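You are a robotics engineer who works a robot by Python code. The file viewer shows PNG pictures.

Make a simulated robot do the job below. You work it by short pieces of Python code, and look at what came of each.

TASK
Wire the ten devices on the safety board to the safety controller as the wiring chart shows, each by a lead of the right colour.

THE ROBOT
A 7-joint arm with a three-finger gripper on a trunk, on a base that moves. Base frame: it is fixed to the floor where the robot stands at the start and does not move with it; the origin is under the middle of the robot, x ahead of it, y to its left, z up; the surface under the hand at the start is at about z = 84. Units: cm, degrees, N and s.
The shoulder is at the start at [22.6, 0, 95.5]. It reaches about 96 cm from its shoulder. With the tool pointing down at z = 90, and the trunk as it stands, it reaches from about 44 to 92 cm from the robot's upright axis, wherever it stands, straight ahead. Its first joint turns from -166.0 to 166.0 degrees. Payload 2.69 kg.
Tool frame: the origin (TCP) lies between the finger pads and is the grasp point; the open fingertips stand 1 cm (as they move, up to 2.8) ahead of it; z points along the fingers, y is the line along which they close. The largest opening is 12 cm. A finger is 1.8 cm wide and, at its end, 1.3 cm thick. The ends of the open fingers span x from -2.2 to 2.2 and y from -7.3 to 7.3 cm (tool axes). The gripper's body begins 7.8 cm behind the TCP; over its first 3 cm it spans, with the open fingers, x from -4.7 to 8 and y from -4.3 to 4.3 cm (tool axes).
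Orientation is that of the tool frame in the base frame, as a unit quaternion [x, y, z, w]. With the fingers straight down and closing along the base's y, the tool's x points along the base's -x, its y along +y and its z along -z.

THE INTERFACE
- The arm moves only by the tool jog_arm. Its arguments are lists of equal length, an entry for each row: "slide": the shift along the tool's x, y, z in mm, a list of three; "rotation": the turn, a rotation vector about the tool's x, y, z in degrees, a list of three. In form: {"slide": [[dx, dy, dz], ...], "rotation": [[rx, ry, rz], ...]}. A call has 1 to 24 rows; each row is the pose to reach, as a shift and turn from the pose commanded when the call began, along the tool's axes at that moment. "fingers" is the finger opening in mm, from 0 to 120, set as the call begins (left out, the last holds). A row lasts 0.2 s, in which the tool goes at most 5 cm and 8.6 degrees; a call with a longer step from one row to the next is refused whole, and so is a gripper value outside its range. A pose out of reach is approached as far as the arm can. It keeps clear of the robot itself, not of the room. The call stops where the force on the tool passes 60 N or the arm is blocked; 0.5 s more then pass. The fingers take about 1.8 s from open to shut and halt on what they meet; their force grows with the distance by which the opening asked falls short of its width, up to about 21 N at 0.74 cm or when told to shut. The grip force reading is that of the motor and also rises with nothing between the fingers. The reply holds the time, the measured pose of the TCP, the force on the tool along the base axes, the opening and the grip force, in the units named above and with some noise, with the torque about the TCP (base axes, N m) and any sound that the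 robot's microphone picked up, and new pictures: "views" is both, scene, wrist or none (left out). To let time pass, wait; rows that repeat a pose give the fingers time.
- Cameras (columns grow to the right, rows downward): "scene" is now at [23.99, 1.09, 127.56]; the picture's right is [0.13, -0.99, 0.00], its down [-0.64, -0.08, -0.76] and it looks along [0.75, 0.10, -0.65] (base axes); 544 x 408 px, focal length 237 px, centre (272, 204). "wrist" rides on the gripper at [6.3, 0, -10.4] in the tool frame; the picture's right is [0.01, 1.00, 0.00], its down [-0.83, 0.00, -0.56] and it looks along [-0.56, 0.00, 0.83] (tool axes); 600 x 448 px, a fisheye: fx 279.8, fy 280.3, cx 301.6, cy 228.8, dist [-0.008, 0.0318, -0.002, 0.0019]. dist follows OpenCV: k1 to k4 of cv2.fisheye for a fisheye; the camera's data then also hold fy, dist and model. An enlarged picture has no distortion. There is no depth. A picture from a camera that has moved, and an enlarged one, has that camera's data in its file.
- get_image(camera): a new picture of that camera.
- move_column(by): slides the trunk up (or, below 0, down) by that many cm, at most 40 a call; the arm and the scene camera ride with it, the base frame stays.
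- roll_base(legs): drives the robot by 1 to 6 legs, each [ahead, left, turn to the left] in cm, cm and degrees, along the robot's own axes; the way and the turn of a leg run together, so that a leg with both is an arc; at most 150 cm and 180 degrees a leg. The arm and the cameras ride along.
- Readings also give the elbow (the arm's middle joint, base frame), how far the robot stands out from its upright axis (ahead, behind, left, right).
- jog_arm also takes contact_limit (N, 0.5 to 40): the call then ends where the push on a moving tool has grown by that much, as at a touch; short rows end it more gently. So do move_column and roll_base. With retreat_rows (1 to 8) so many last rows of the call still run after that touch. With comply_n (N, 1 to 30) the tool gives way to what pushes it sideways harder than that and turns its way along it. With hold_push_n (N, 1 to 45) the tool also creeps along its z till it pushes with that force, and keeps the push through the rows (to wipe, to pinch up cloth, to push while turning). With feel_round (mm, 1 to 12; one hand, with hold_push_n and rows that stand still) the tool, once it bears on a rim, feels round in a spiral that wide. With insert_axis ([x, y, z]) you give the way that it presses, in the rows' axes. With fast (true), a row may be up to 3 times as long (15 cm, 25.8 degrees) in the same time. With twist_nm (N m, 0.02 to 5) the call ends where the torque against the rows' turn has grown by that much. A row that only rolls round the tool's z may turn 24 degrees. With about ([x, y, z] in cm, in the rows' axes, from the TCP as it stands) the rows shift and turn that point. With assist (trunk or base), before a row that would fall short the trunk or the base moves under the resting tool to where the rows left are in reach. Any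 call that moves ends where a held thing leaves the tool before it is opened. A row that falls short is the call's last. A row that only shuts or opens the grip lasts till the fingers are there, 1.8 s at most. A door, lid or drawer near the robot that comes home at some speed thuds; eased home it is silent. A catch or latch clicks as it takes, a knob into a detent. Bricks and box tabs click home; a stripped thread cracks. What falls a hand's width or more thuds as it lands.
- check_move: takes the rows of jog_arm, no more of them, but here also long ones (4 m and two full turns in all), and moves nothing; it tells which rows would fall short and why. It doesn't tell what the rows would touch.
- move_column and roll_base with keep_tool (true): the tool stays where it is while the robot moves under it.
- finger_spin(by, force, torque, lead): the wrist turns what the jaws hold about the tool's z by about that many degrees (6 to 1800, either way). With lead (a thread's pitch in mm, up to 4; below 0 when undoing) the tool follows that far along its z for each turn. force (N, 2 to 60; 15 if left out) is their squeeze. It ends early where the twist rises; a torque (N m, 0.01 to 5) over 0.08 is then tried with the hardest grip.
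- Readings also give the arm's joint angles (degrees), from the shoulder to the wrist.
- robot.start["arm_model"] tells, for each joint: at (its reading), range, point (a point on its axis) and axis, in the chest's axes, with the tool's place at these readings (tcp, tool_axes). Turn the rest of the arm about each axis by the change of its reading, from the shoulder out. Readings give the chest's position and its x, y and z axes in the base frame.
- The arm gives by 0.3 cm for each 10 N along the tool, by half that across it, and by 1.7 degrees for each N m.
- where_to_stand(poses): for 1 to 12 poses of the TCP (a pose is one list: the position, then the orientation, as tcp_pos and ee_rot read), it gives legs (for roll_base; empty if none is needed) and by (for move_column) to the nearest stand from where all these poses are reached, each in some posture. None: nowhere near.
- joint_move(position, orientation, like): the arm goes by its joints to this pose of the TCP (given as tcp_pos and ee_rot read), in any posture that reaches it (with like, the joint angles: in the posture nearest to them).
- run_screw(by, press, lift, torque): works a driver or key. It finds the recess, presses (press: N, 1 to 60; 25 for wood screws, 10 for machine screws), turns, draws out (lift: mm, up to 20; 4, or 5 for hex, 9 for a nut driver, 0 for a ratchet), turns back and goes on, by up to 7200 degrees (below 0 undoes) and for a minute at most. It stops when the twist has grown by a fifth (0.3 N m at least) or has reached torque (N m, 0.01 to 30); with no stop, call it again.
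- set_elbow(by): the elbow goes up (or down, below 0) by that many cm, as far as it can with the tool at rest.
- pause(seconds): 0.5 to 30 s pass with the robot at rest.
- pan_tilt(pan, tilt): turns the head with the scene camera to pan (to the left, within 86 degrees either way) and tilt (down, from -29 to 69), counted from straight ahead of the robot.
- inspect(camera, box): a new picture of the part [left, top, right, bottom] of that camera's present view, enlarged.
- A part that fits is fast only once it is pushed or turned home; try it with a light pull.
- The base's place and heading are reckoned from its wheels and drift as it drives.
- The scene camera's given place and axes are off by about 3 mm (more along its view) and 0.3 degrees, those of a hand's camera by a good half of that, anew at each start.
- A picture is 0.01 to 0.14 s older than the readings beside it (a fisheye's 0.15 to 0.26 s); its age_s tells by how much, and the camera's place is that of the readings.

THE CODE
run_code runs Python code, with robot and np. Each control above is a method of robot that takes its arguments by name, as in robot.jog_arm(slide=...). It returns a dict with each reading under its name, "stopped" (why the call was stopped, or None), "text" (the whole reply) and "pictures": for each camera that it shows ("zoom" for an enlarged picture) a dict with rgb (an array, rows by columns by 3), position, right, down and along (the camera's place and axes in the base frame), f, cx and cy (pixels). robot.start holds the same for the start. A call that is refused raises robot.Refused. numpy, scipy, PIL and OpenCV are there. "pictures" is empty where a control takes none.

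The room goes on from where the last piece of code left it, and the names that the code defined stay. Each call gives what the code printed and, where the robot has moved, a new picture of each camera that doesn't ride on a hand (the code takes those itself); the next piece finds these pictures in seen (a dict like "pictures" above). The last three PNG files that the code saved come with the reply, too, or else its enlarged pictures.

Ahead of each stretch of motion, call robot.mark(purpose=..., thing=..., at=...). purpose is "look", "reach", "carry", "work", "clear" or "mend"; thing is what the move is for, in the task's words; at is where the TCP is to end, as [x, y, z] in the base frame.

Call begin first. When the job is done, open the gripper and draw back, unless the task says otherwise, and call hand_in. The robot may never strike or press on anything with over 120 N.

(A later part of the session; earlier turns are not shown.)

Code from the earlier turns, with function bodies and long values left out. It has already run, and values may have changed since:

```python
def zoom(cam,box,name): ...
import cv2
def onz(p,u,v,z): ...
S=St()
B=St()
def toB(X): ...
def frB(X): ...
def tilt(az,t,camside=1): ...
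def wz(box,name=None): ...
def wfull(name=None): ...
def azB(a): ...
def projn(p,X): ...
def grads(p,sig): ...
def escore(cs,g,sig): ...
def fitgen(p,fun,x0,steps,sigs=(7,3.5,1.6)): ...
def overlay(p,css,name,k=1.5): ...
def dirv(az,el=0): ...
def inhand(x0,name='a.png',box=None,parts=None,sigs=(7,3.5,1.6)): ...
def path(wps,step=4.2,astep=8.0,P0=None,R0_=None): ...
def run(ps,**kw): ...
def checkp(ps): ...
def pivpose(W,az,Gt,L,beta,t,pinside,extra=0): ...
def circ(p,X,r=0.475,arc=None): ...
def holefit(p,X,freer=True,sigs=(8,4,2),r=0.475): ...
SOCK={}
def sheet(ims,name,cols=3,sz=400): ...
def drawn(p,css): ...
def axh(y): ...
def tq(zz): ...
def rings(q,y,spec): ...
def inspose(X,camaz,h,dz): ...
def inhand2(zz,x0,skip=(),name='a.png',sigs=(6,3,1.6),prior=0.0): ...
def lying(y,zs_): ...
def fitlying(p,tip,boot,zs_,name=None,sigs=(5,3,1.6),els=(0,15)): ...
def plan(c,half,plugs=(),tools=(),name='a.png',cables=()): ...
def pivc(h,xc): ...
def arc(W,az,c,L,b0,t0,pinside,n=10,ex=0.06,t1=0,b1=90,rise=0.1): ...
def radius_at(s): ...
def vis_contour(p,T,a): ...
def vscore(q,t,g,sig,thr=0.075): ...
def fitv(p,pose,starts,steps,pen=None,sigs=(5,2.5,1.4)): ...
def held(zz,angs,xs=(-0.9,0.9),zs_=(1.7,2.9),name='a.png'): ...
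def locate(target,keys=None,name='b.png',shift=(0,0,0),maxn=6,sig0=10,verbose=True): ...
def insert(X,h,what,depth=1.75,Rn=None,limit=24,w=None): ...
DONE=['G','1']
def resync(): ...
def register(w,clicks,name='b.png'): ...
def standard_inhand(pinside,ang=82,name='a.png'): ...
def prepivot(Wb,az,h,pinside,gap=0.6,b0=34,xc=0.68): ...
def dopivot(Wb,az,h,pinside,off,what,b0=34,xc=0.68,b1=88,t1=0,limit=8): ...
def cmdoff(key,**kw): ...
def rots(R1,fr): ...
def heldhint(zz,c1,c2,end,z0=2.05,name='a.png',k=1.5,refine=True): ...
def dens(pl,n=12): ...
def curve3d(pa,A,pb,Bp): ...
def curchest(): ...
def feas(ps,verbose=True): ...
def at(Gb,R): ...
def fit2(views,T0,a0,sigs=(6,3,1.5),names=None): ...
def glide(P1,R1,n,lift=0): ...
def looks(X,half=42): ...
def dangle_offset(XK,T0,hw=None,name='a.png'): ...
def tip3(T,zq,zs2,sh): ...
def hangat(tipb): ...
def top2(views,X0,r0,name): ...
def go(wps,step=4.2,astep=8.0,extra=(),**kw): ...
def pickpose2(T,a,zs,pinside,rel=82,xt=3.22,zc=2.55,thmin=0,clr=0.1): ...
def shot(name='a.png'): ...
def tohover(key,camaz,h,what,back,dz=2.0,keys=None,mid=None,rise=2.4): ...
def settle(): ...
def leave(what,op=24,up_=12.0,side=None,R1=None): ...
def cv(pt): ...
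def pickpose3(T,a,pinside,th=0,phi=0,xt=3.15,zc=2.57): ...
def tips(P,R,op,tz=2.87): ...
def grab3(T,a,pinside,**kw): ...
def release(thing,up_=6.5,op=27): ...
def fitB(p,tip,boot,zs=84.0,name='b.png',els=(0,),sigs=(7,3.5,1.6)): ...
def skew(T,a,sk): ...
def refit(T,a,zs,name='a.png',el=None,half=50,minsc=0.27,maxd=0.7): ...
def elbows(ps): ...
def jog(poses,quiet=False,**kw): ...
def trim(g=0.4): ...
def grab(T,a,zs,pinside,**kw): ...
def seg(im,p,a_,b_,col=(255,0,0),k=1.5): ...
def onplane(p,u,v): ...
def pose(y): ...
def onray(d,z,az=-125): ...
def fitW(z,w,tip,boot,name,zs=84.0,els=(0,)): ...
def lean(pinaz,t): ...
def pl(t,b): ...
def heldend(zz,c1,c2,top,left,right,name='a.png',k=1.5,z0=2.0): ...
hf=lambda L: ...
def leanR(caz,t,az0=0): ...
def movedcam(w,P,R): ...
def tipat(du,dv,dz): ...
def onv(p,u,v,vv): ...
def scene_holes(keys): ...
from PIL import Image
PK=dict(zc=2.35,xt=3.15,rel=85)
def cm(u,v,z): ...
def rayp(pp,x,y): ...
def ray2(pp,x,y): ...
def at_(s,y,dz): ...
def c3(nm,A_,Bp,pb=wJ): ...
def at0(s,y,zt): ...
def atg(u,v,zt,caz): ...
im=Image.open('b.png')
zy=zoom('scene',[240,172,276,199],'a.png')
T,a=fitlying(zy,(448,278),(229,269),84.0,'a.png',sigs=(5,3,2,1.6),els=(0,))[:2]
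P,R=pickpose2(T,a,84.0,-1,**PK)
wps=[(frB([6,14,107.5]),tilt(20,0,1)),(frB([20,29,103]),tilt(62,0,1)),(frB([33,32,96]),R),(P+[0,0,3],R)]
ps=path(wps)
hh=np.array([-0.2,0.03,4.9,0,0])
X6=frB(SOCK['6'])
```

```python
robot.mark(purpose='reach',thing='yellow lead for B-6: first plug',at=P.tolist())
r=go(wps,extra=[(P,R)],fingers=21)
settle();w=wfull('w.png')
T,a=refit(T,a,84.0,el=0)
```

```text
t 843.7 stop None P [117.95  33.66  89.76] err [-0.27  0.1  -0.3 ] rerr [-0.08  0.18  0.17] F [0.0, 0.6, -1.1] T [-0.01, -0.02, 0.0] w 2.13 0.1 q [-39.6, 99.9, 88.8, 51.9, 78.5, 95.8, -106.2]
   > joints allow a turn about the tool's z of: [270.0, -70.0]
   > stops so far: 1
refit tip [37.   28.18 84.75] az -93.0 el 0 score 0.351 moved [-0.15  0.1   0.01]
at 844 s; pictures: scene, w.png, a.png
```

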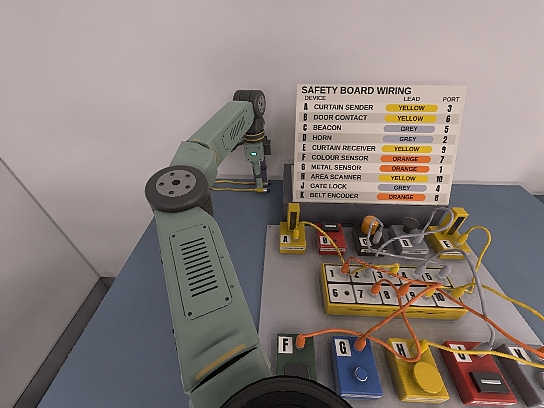

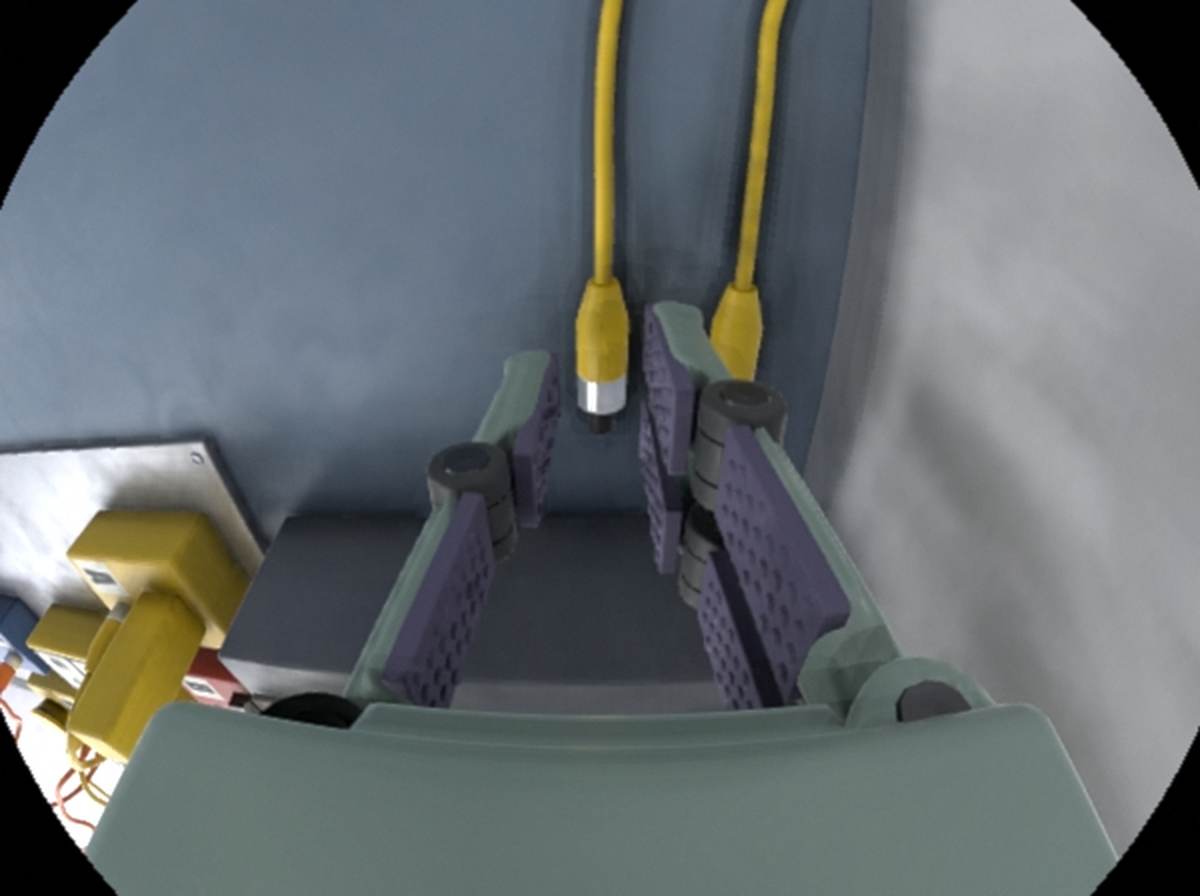

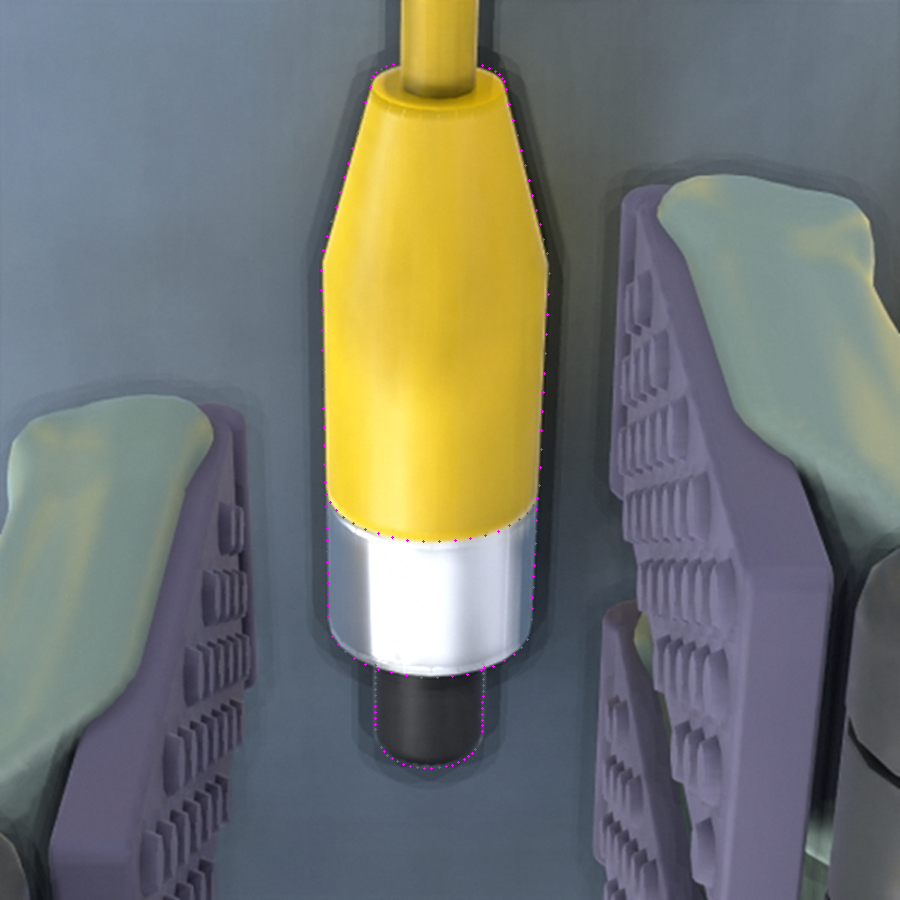

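```python
h=grab(T,a,84.0,-1,**PK)
settle();h,zz=standard_inhand(-1,85)
Wb=[16.6,22.54,94.5];az=-95
Pp,Rp=prepivot(Wb,az,h,-1);print(toB(Pp),azB(Rp[:,0]))
wps=[(S.P+[0,0,2.5],S.R),(frB([31,32,94.5]),tilt(-94,9,-1)),(frB([22,29.5,99.6]),tilt(-95,22,-1)),(Pp+B.R@np.array([1.2,0.8,2.3]),Rp),(Pp+[0,0,1.9],Rp)]
ps=path(wps)
for P_,R_ in ps: print(toB(P_),toB(P_+R_@h[:3]),toB(P_+R_@np.array([-5.7,2.2,-9.5])),toB(P_+R_@np.array([-3.5,4.3,-14.5])))
print(checkp(ps+[(Pp,Rp)]))
```

```text
pick: tilt 5.0 finger clearance 0.1 tip in tool [-3.15  0.    2.62]
grip 1.5 6.1 z err -0.1310877887017341
held: tip [-3.13 -0.01  2.57] angle [-84.12  -0.03] G3 [-0.14 -0.01  2.26] score 0.902
[16.81 24.9  97.91] 85.0
[37.34 31.52 89.3 ] [37.16 28.19 87.01] [39.29 26.56 99.26] [ 41.52  29.08 104.05]
[35.19 31.88 92.24] [35.   28.83 89.58] [ 37.03  25.79 101.58] [ 39.24  27.72 106.64]
[31.57 32.07 94.15] [31.37 29.33 91.18] [ 33.29  25.   102.78] [ 35.48  26.35 108.04]
[28.21 31.4  96.41] [28.01 28.94 93.2 ] [ 29.82  23.55 104.38] [ 31.99  24.4  109.75]
[24.81 30.46 98.52] [24.63 28.28 95.11] [ 26.32  21.96 105.81] [ 28.46  22.34 111.24]
[21.2  29.04 99.77] [21.03 27.18 96.18] [ 22.61  19.91 106.27] [ 24.71  19.78 111.73]
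[ 18.43  26.06 100.2 ] [18.28 24.48 96.48] [ 19.79  16.46 106.  ] [ 21.85  15.92 111.45]
[16.81 24.9  99.81] [16.66 23.36 96.07] [ 18.17  15.24 105.5 ] [ 20.23  14.64 110.95]
every row is in reach
at 847 s; pictures: scene, a.png
```

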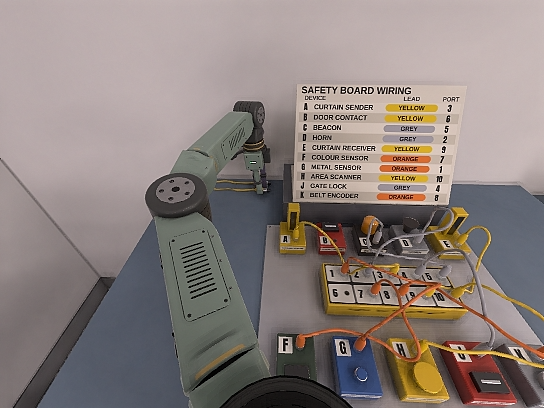

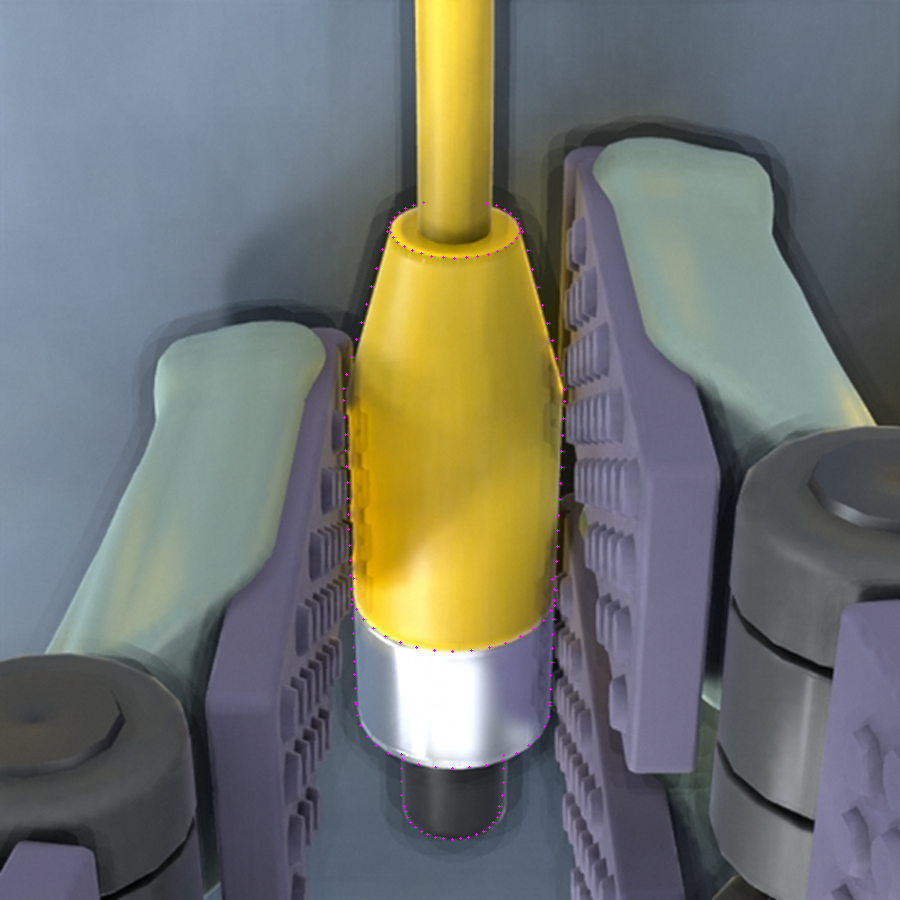

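```python
wps=[(S.P+[0,0,2.5],S.R),(frB([31,33,94.5]),tilt(-94,2,-1)),(frB([22,31,99.3]),tilt(-95,16,-1)),(Pp+B.R@np.array([1.0,1.2,2.3]),Rp),(Pp+[0,0,1.9],Rp)]
robot.mark(purpose='carry',thing="yellow lead for B-6: first plug to A's post, to stand it upright",at=Pp.tolist())
r=go(wps,extra=[(Pp,Rp)])
settle();w=wfull('w.png');h,zz=standard_inhand(-1,85)
off=cmdoff('A',keys=['B','6'],name='b.png');o=B.R.T@(w['P']-S.P);print(o)
```

```text
t 849.2 stop None P [96.63 30.73 99.63] err [-0.26 -0.1  -0.18] rerr [ 0.13 -0.03  0.01] F [-0.6, 0.3, -0.2] T [0.01, -0.06, -0.03] w 1.5 6.4 q [-50.6, 120.3, 85.0, 105.4, 76.2, 109.4, -143.0]
   > joints allow a turn about the tool's z of: [310.0, -30.0]
   > stops so far: 1
held: tip [-3.18 -0.01  2.59] angle [-84.58   0.07] G3 [-0.19 -0.01  2.31] score 0.861
no holes
commanded offset [nan nan nan]
[-0.22 -0.29 -0.24]
at 850 s; pictures: scene, w.png, a.png
```

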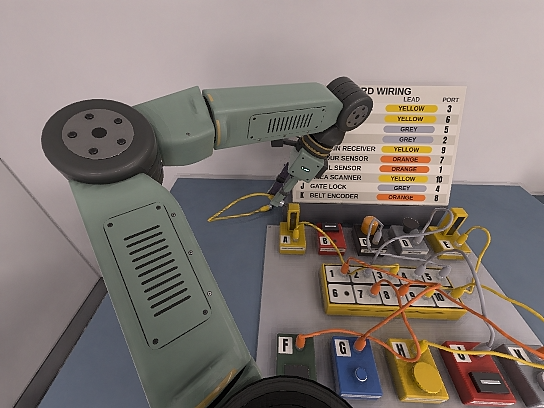

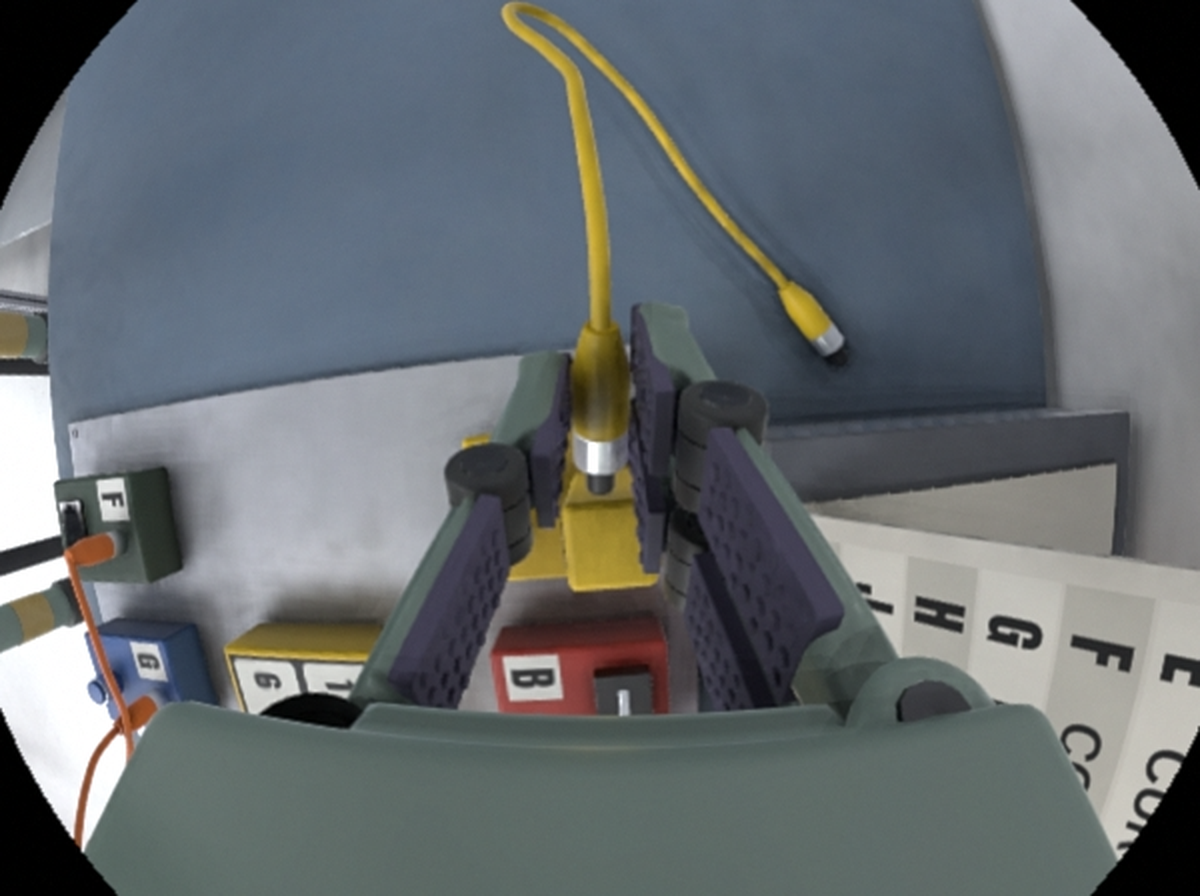

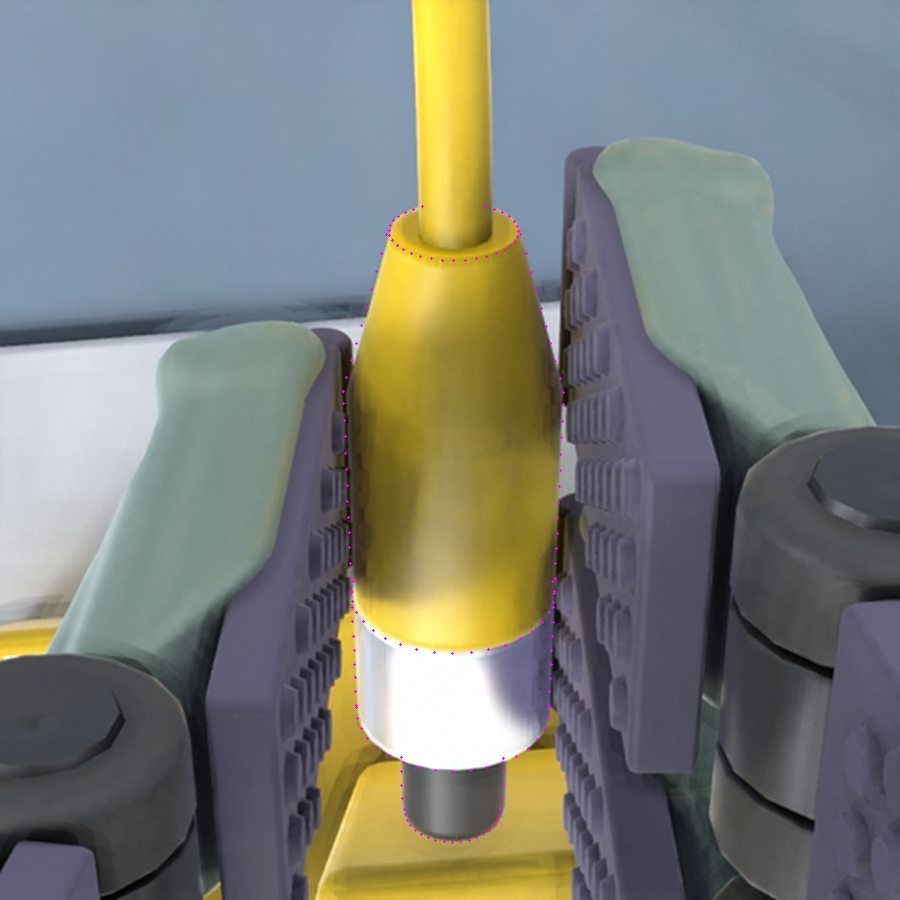

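```python
zq=wz([265,225,345,305]);im=zq['rgb'].copy()
pts=[frB([u,v,95.38]) for u in (15.17,17.97) for v in (19.92,22.7)]+[frB([u,22.7,88.1]) for u in (15.17,17.97)]
for p_ in projn(zq,np.array(pts)): cv2.circle(im,(int(round(p_[0])),int(round(p_[1]))),2,(255,0,255),-1)
Image.fromarray(im).resize((900,900)).save('a.png')
print(toB(w['P']+w['R']@h[:3]))
```

```text
[16.44 23.03 95.79]
at 850 s; pictures: a.png
```

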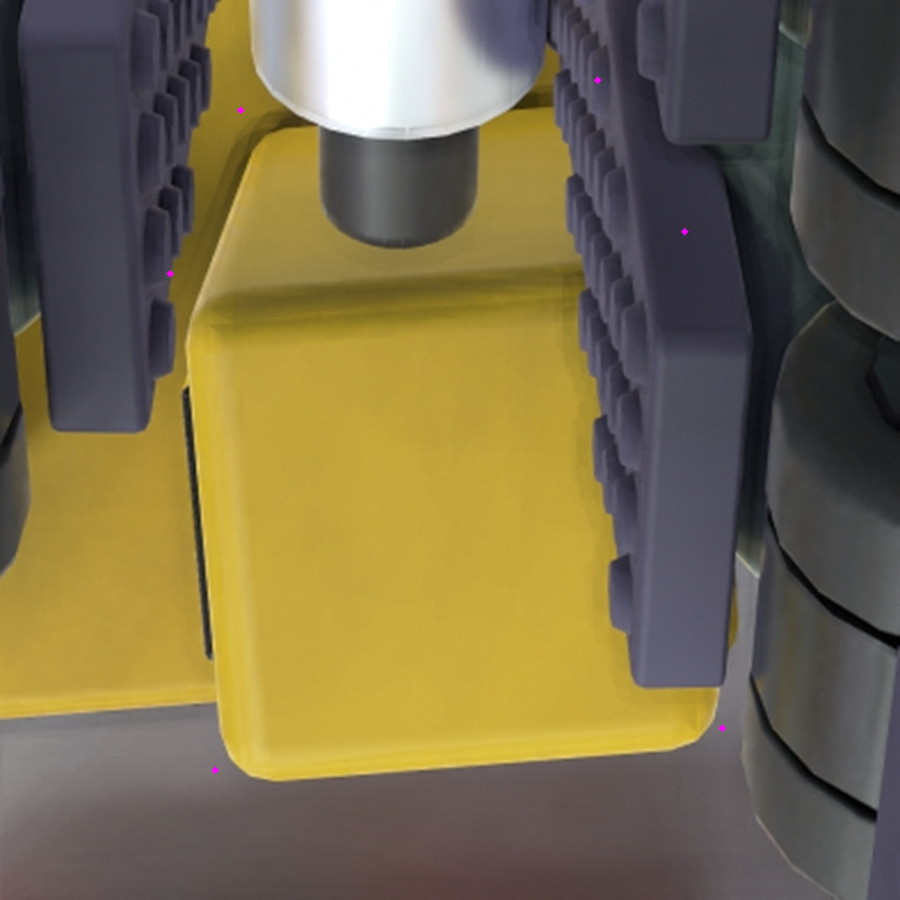

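```python
r=dopivot([16.78,22.68,94.58],az,h,-1,np.zeros(3),'yellow lead for B-6: first plug',b1=83)
settle();zz=shot('a.png');w=wfull('w.png');zp=zoom('scene',[265,182,313,218],'b.png')
```

```text
t 853.7 stop None P [96.57 29.95 99.24] err [-0.24  0.02 -0.24] rerr [-0.18 -0.14 -0.02] F [0.9, 0.7, -0.7] T [0.05, -0.01, -0.04] w 1.5 5.4 q [-61.2, 109.6, 74.1, 103.4, 66.9, 99.8, -137.3]
   > joints allow a turn about the tool's z of: [310.0, -40.0]
   > stops so far: 1
at 854 s; pictures: scene, a.png, w.png, b.png
```

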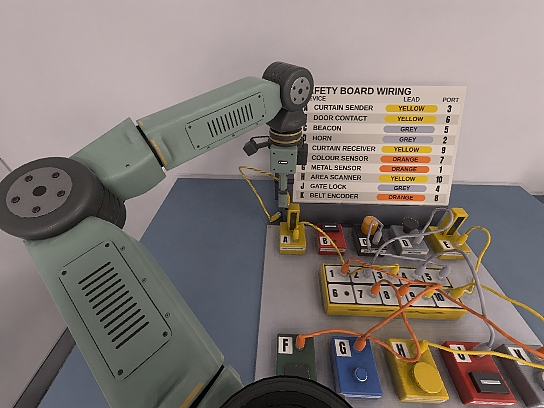

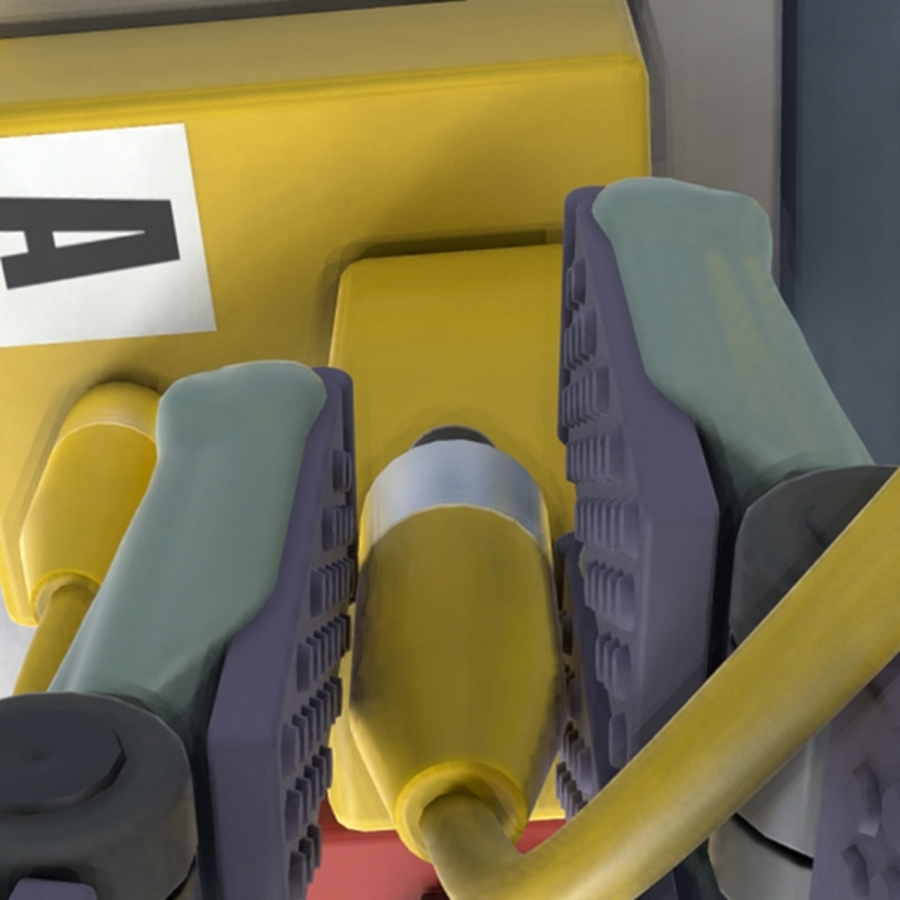

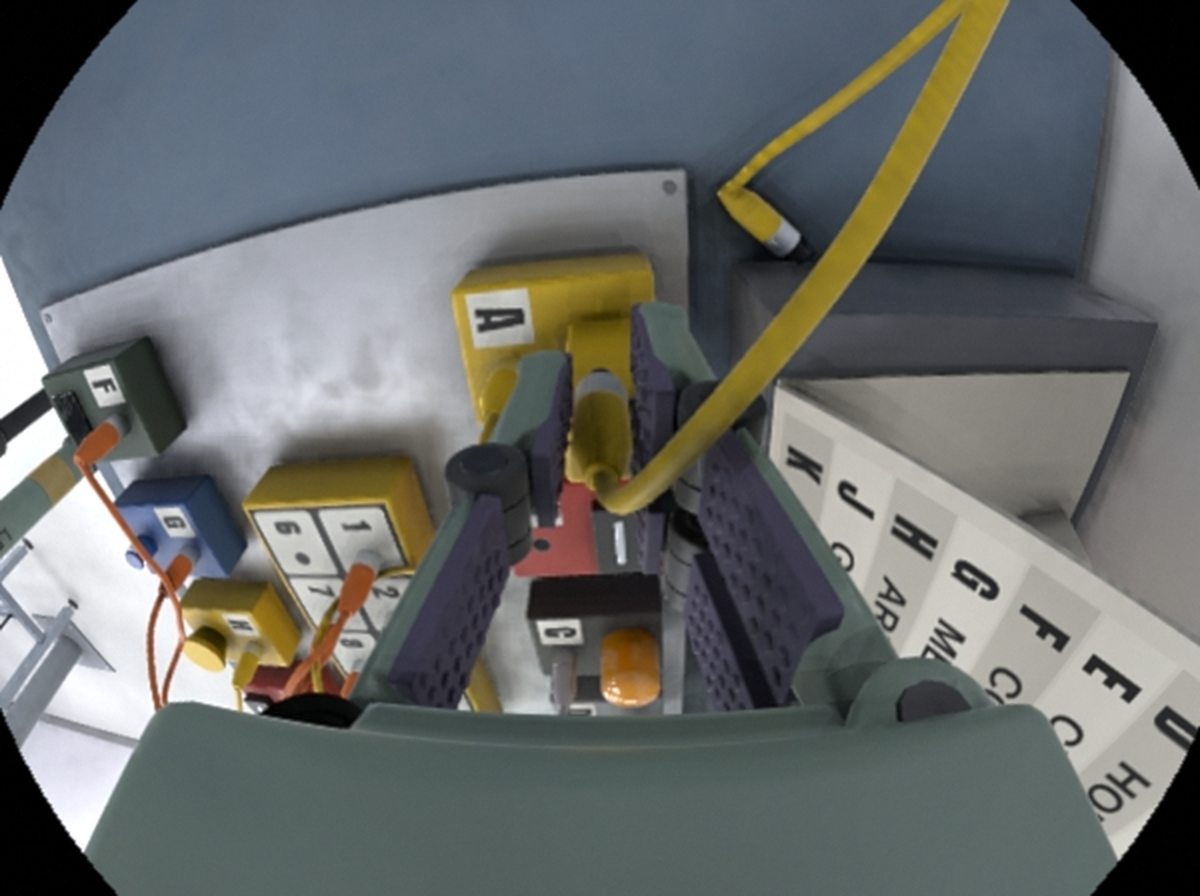

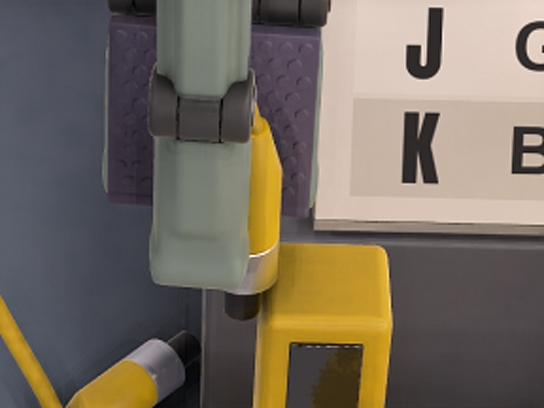

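```python
h=heldhint(zz,439,504,760,z0=1.75,name=None)
o=B.R.T@(w['P']-S.P);pc=toB(w['P']);print(o,pc,toB(w['P']+w['R']@h[:3]))
zq=wz([255,150,345,240]);im=zq['rgb'].copy()
pts=[frB([u,22.7,88.1]) for u in (15.17,17.97)]+[frB([u,19.92,95.38]) for u in (15.17,17.97)]
for p_ in projn(zq,np.array(pts)): cv2.circle(im,(int(round(p_[0])),int(round(p_[1]))),2,(255,0,255),-1)
Image.fromarray(im).resize((900,900)).save('a.png')
Rv=tilt(90,0,1)
ps=[(cm(16.95,22.7+1.75,pc[2]),tilt(88,0,1)),(cm(17.52,22.7+1.92,98.3),Rv),(cm(17.52,22.7+1.92,96.95),Rv)]
ps2=[(cm(17.52,22.7+x,96.95),Rv) for x in (1.7,1.45,1.2,1.0,0.85)]
robot.mark(purpose='work',thing='yellow lead for B-6: first plug: centre it in the grip',at=ps2[-1][0].tolist())
r=jog(ps,contact_limit=4)
assert not r['stopped']
w=wfull();print(toB(w['P']))
assert abs(toB(w['P'])[0]-17.52)<0.17
r=jog(ps2,contact_limit=11)
settle();zz=shot('b.png')
```

```text
hint fit [-0.76  0.02  1.77 -0.78  0.  ] [ 0.55 -0.74  0.2   0.17]
held: tip [-0.87 -0.    4.92] angle [-0.36 -0.5 ] G3 [-0.85  0.02  1.92]
[-0.17  0.03 -0.09] [16.72 24.03 99.38] [16.65 23.16 94.47]
t 855.9 stop None P [97.51 30.31 96.83] err [-0.19 -0.05 -0.21] rerr [-0.07  0.09 -0.2 ] F [-0.8, 0.2, -0.4] T [0.0, 0.01, -0.02] w 1.5 6.1 q [-61.1, 107.8, 76.6, 103.7, 69.3, 98.1, -141.3]
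   > joints allow a turn about the tool's z of: [310.0, -30.0]
   > stops so far: 1
[17.46 24.47 96.92]
t 857.5 stop None P [97.21 29.61 96.8 ] err [-0.3   0.3  -0.24] rerr [ 0.48 -0.04  0.28] F [1.3, 5.7, 0.8] T [0.12, -0.02, -0.03] w 1.5 7.1 q [-60.1, 108.2, 77.0, 103.7, 69.2, 98.0, -142.6]
   > joints allow a turn about the tool's z of: [320.0, -30.0]
   > stops so far: 1
at 858 s; pictures: scene, a.png, b.png
```

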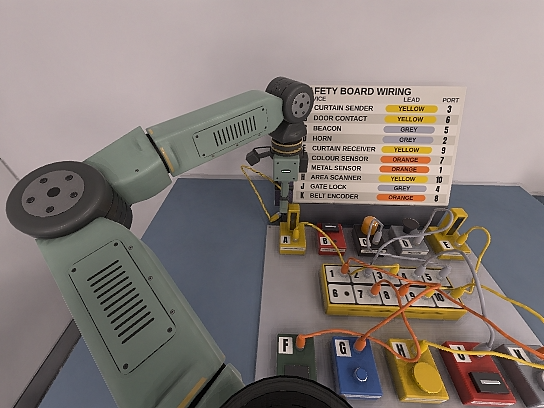

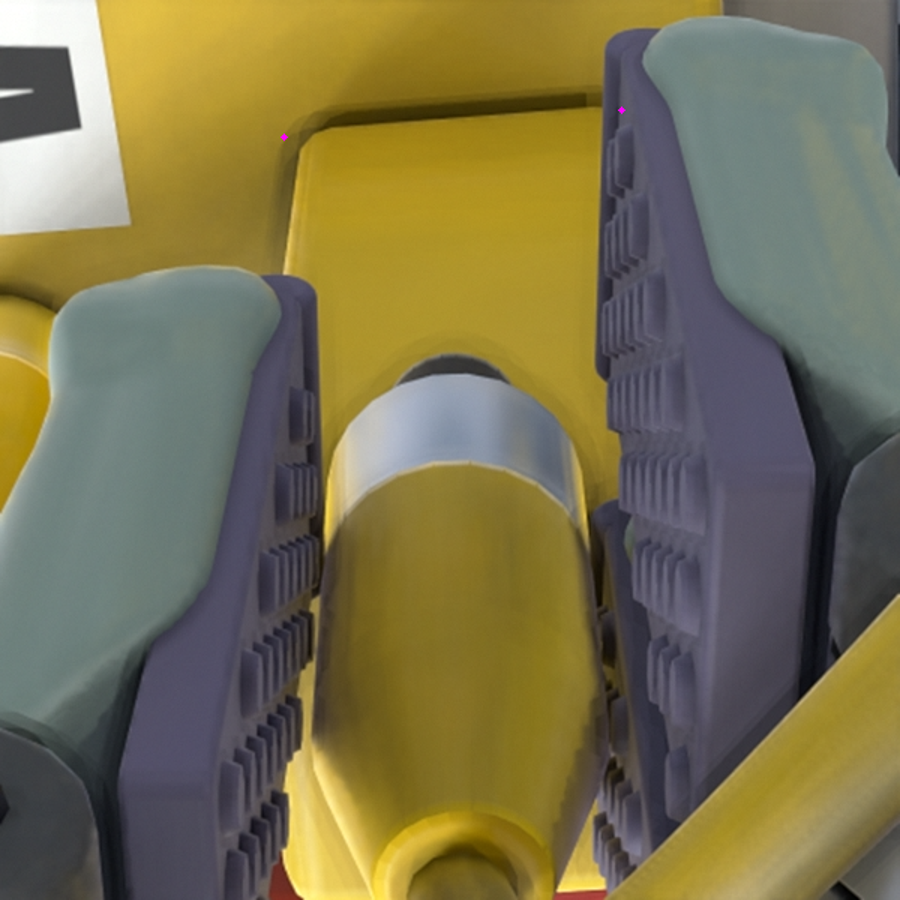

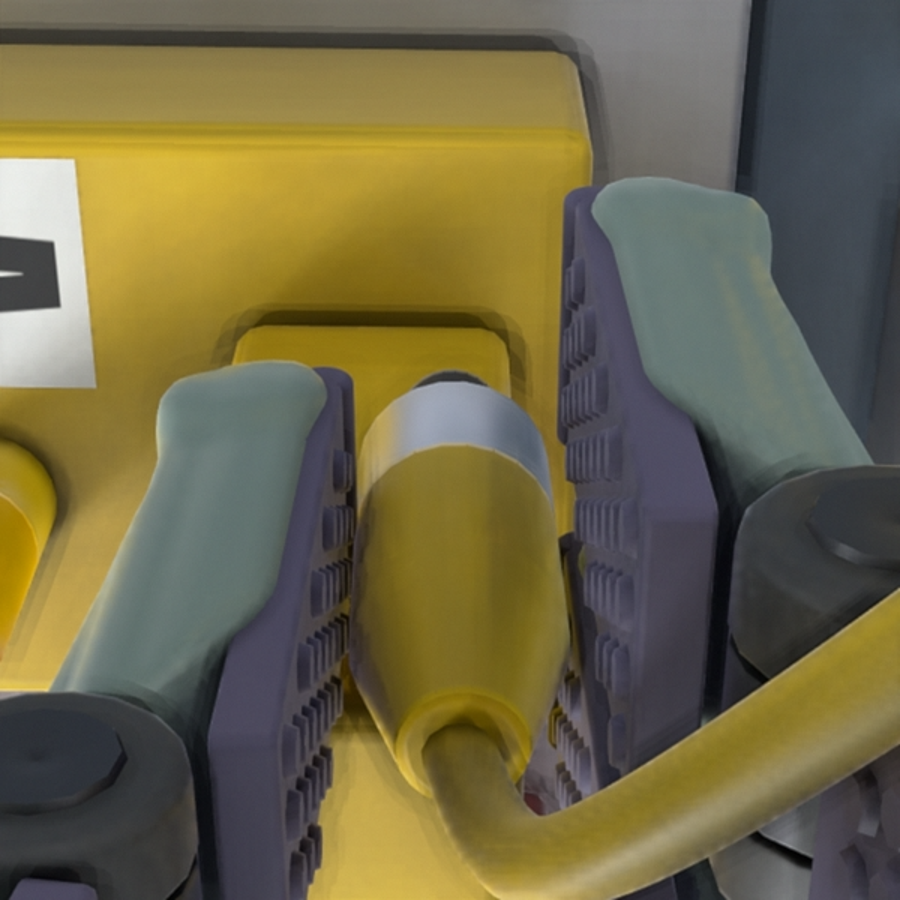

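```python
h=heldhint(zz,381,444,689,z0=1.8,name=None)
sc=seen['scene']
print([toB(onz(sc,x,y,0)) for x,y in ((5,400),(55,345),(108,290))])
back=B.R@dirv(90)
wps=[(S.P+1.3*back+[0,0,1.0],S.R),(frB([14.5,29.5,101]),tilt(78,0,1)),(frB([7,41,106]),tilt(40,0,1)),(frB([0.5,51,108.5]),tilt(10,0,1))]
ps=path(wps); print(checkp(ps))
for k in range(3,len(ps)+1,3): print(toB(ps[k-1][0]),elbows(ps[k-1:k]))
w=wfull('w.png');zs=zoom('scene',[225,150,325,225],'b.png')
```

```text
hint fit [-0.31  0.02  1.84 -1.13  0.  ] [ 1.07 -1.44  0.38  0.32]
held: tip [-0.4  -0.03  4.97] angle [-0.31 -0.95] G3 [-0.39  0.02  1.97]
[array([ -8.83, 144.04,   0.  ]), array([ 13.53, 138.1 ,   0.  ]), array([ 44.48, 128.07,   0.  ])]
every row is in reach
[ 13.73  30.65 101.6 ] [-12.    53.55 114.07]
[  9.3   37.46 104.74] [-16.65  56.54 111.81]
[  4.68  44.57 107.05] [-24.53  57.9  113.93]
[  0.5  51.  108.5] [-30.89  57.66 115.33]
at 858 s; pictures: scene, w.png, b.png
```

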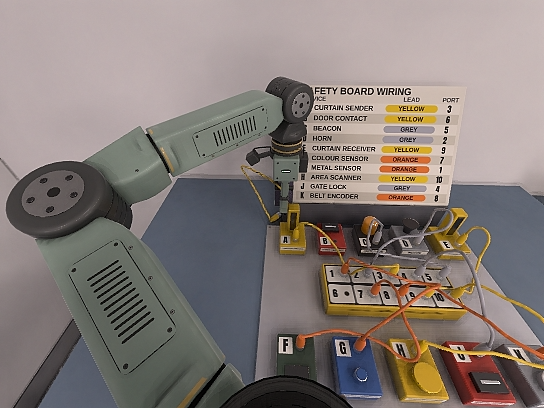

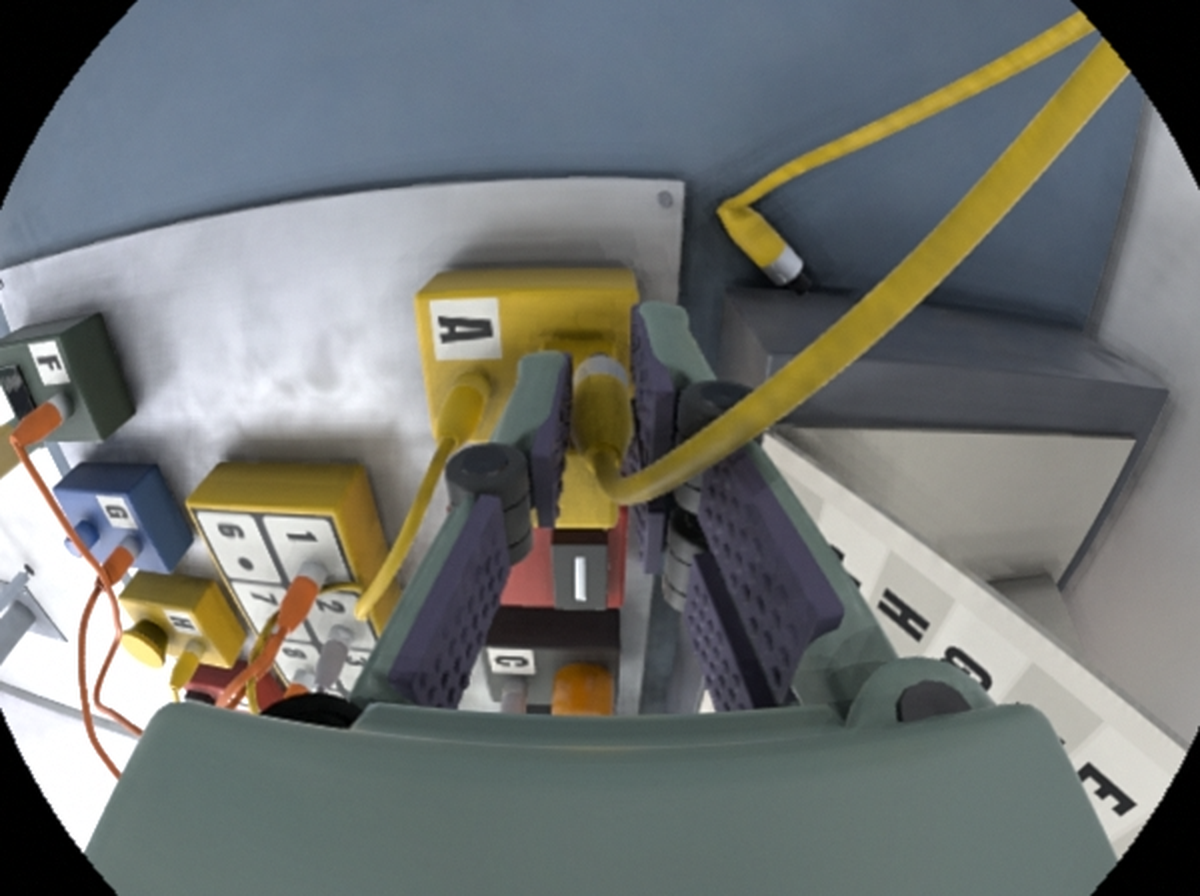

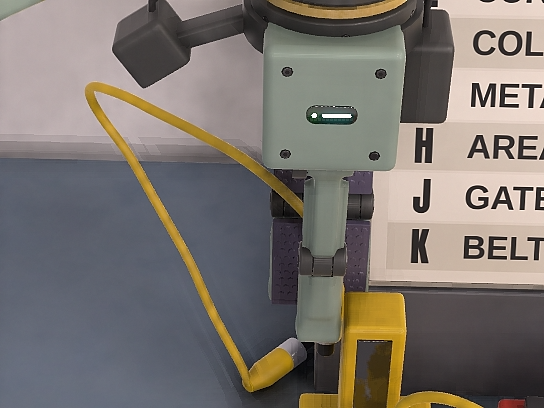

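```python
h=np.array([-0.38,-0.03,4.9,-0.7,-0.9])
robot.mark(purpose='mend',thing='yellow lead for B-6: draw its other plug away from the chart stand',at=wps[-1][0].tolist())
jog([(S.P+0.3*back,S.R)],fingers=0,quiet=True)
r=go(wps,step=3.5)
settle();w=wfull('w.png');zs=zoom('scene',[110,130,330,295],'b.png')
im=Image.open('b.png');im.resize((im.width*2,im.height*2),Image.LANCZOS).save('b.png')
```

```text
t 861.5 stop None P [ 85.09  59.56 108.41] err [-0.45  0.12 -0.09] rerr [-0.23  0.34  0.23] F [-0.6, 0.2, -0.5] T [0.01, -0.02, 0.02] w 1.5 20.1 q [-105.3, 110.5, 59.0, 104.1, 60.1, 112.7, -26.1]
   > joints allow a turn about the tool's z of: [200.0, 0.0]
   > stops so far: 1
at 862 s; pictures: scene, w.png, b.png
```

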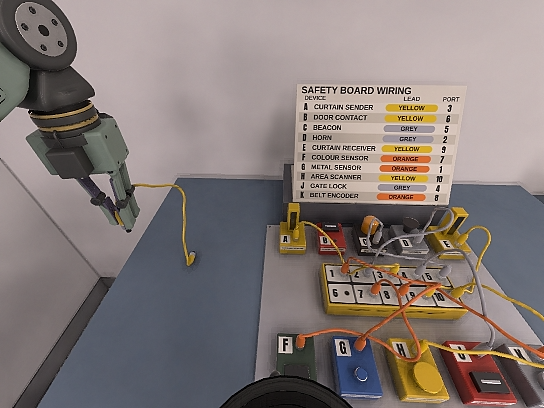

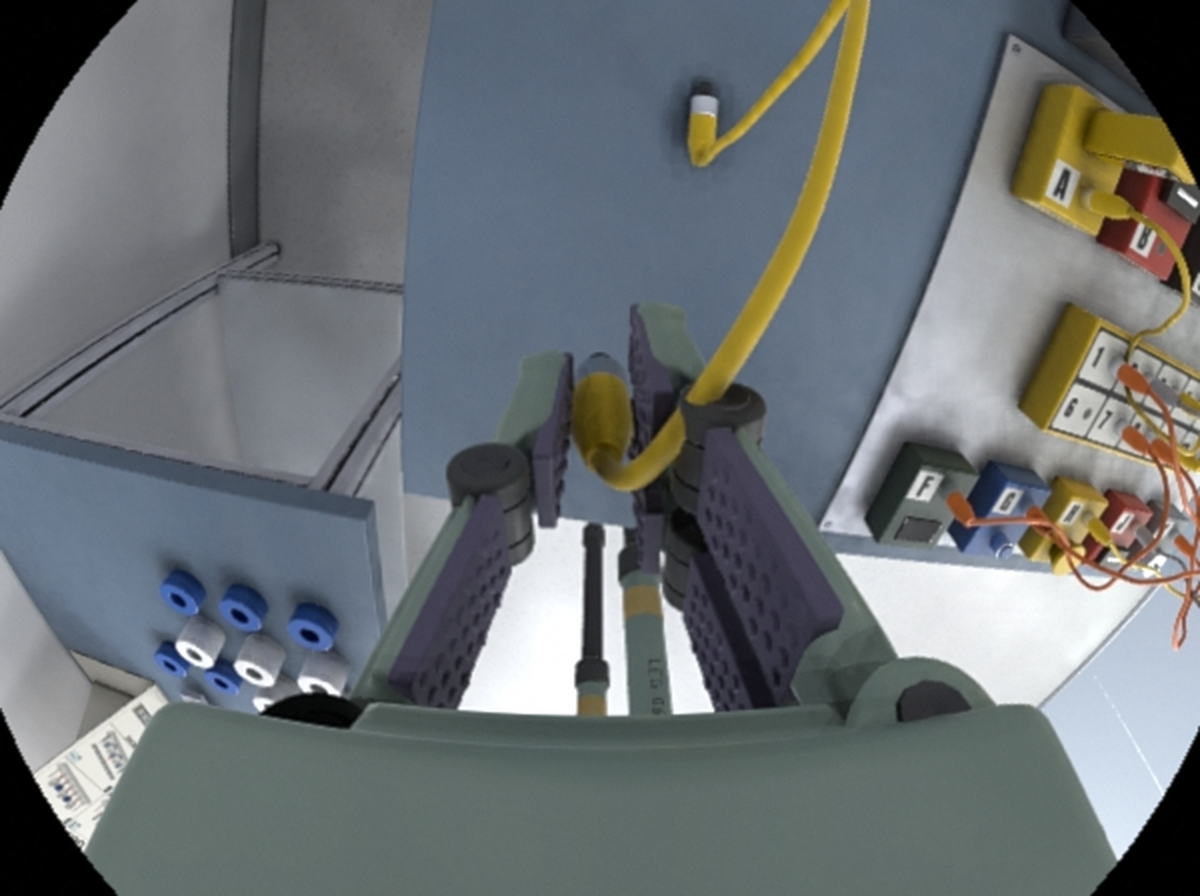

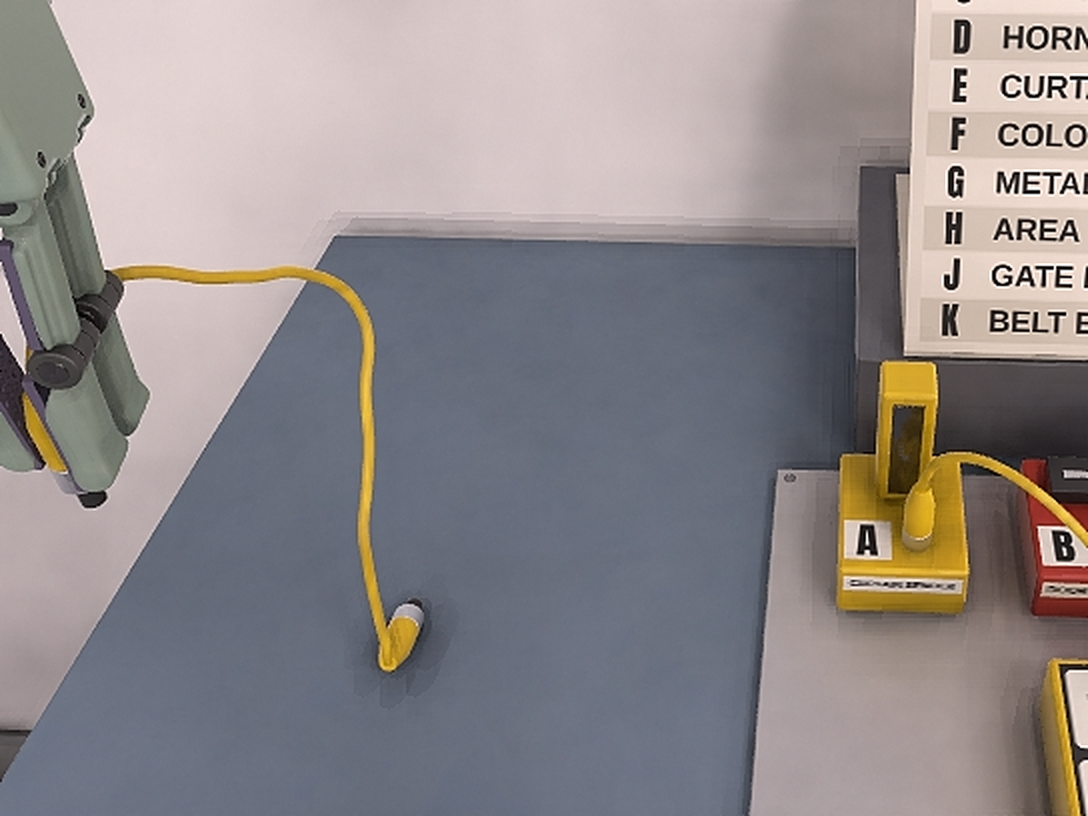

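```python
camaz=60
X=frB(SOCK['6']);P1,R1=inspose(X,camaz,h,2.0);print(toB(P1))
wps=[(frB([0,36,104.5]),tilt(30,0,1)),(frB([-2.6,21,99.5]),tilt(54,0,1)),(frB([-4.0,13.8,96.8]),R1),(P1+B.R@np.array([-0.1,0.2,0.2]),R1)]
print(elbows(path(wps)))
robot.mark(purpose='carry',thing='yellow lead for B-6: first plug to port 6',at=P1.tolist())
r=go(wps[:3],extra=[wps[3],inspose(X,camaz,h,-2)])
r=go(wps[3:],step=2,contact_limit=5)
settle();zz=shot('a.png');X=locate('6',keys=['6','B'],name=None);w=wfull('w.png');zs=zoom('scene',[190,170,410,335],'b.png')
im=Image.open('b.png');im.resize((im.width*2,im.height*2),Image.LANCZOS).save('b.png')
```

```text
[-1.93 10.8  95.62]
[-31.63  56.8  116.95]
t 865.0 stop None P [74.43 23.84 96.66] err [ 0.    0.19 -0.14] rerr [0.07 0.01 0.04] F [-0.1, 0.8, -0.1] T [-0.02, 0.01, -0.02] w 1.5 21.0 q [-62.5, 112.6, 60.7, 138.7, 54.7, 90.7, -147.5]
   > joints allow a turn about the tool's z of: [330.0, -30.0]
   > stops so far: 1
t 867.2 stop None P [75.73 20.73 95.7 ] err [-0.13  0.19 -0.12] rerr [ 0.12  0.16 -0.  ] F [0.1, -0.3, -0.6] T [-0.02, 0.04, -0.03] w 1.5 21.3 q [-54.7, 111.1, 65.4, 135.1, 59.0, 91.3, -150.5]
   > joints allow a turn about the tool's z of: [330.0, -30.0]
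   > stops so far: 1
   6 [-0.22  0.22  0.  ] 0.456 0.32 False
   B [-0.16  0.18  0.  ] 0.46 0.4 True
offset of 6 [-0.16  0.18 -0.  ] from ['B']
at 868 s; pictures: scene, a.png, w.png, b.png
```

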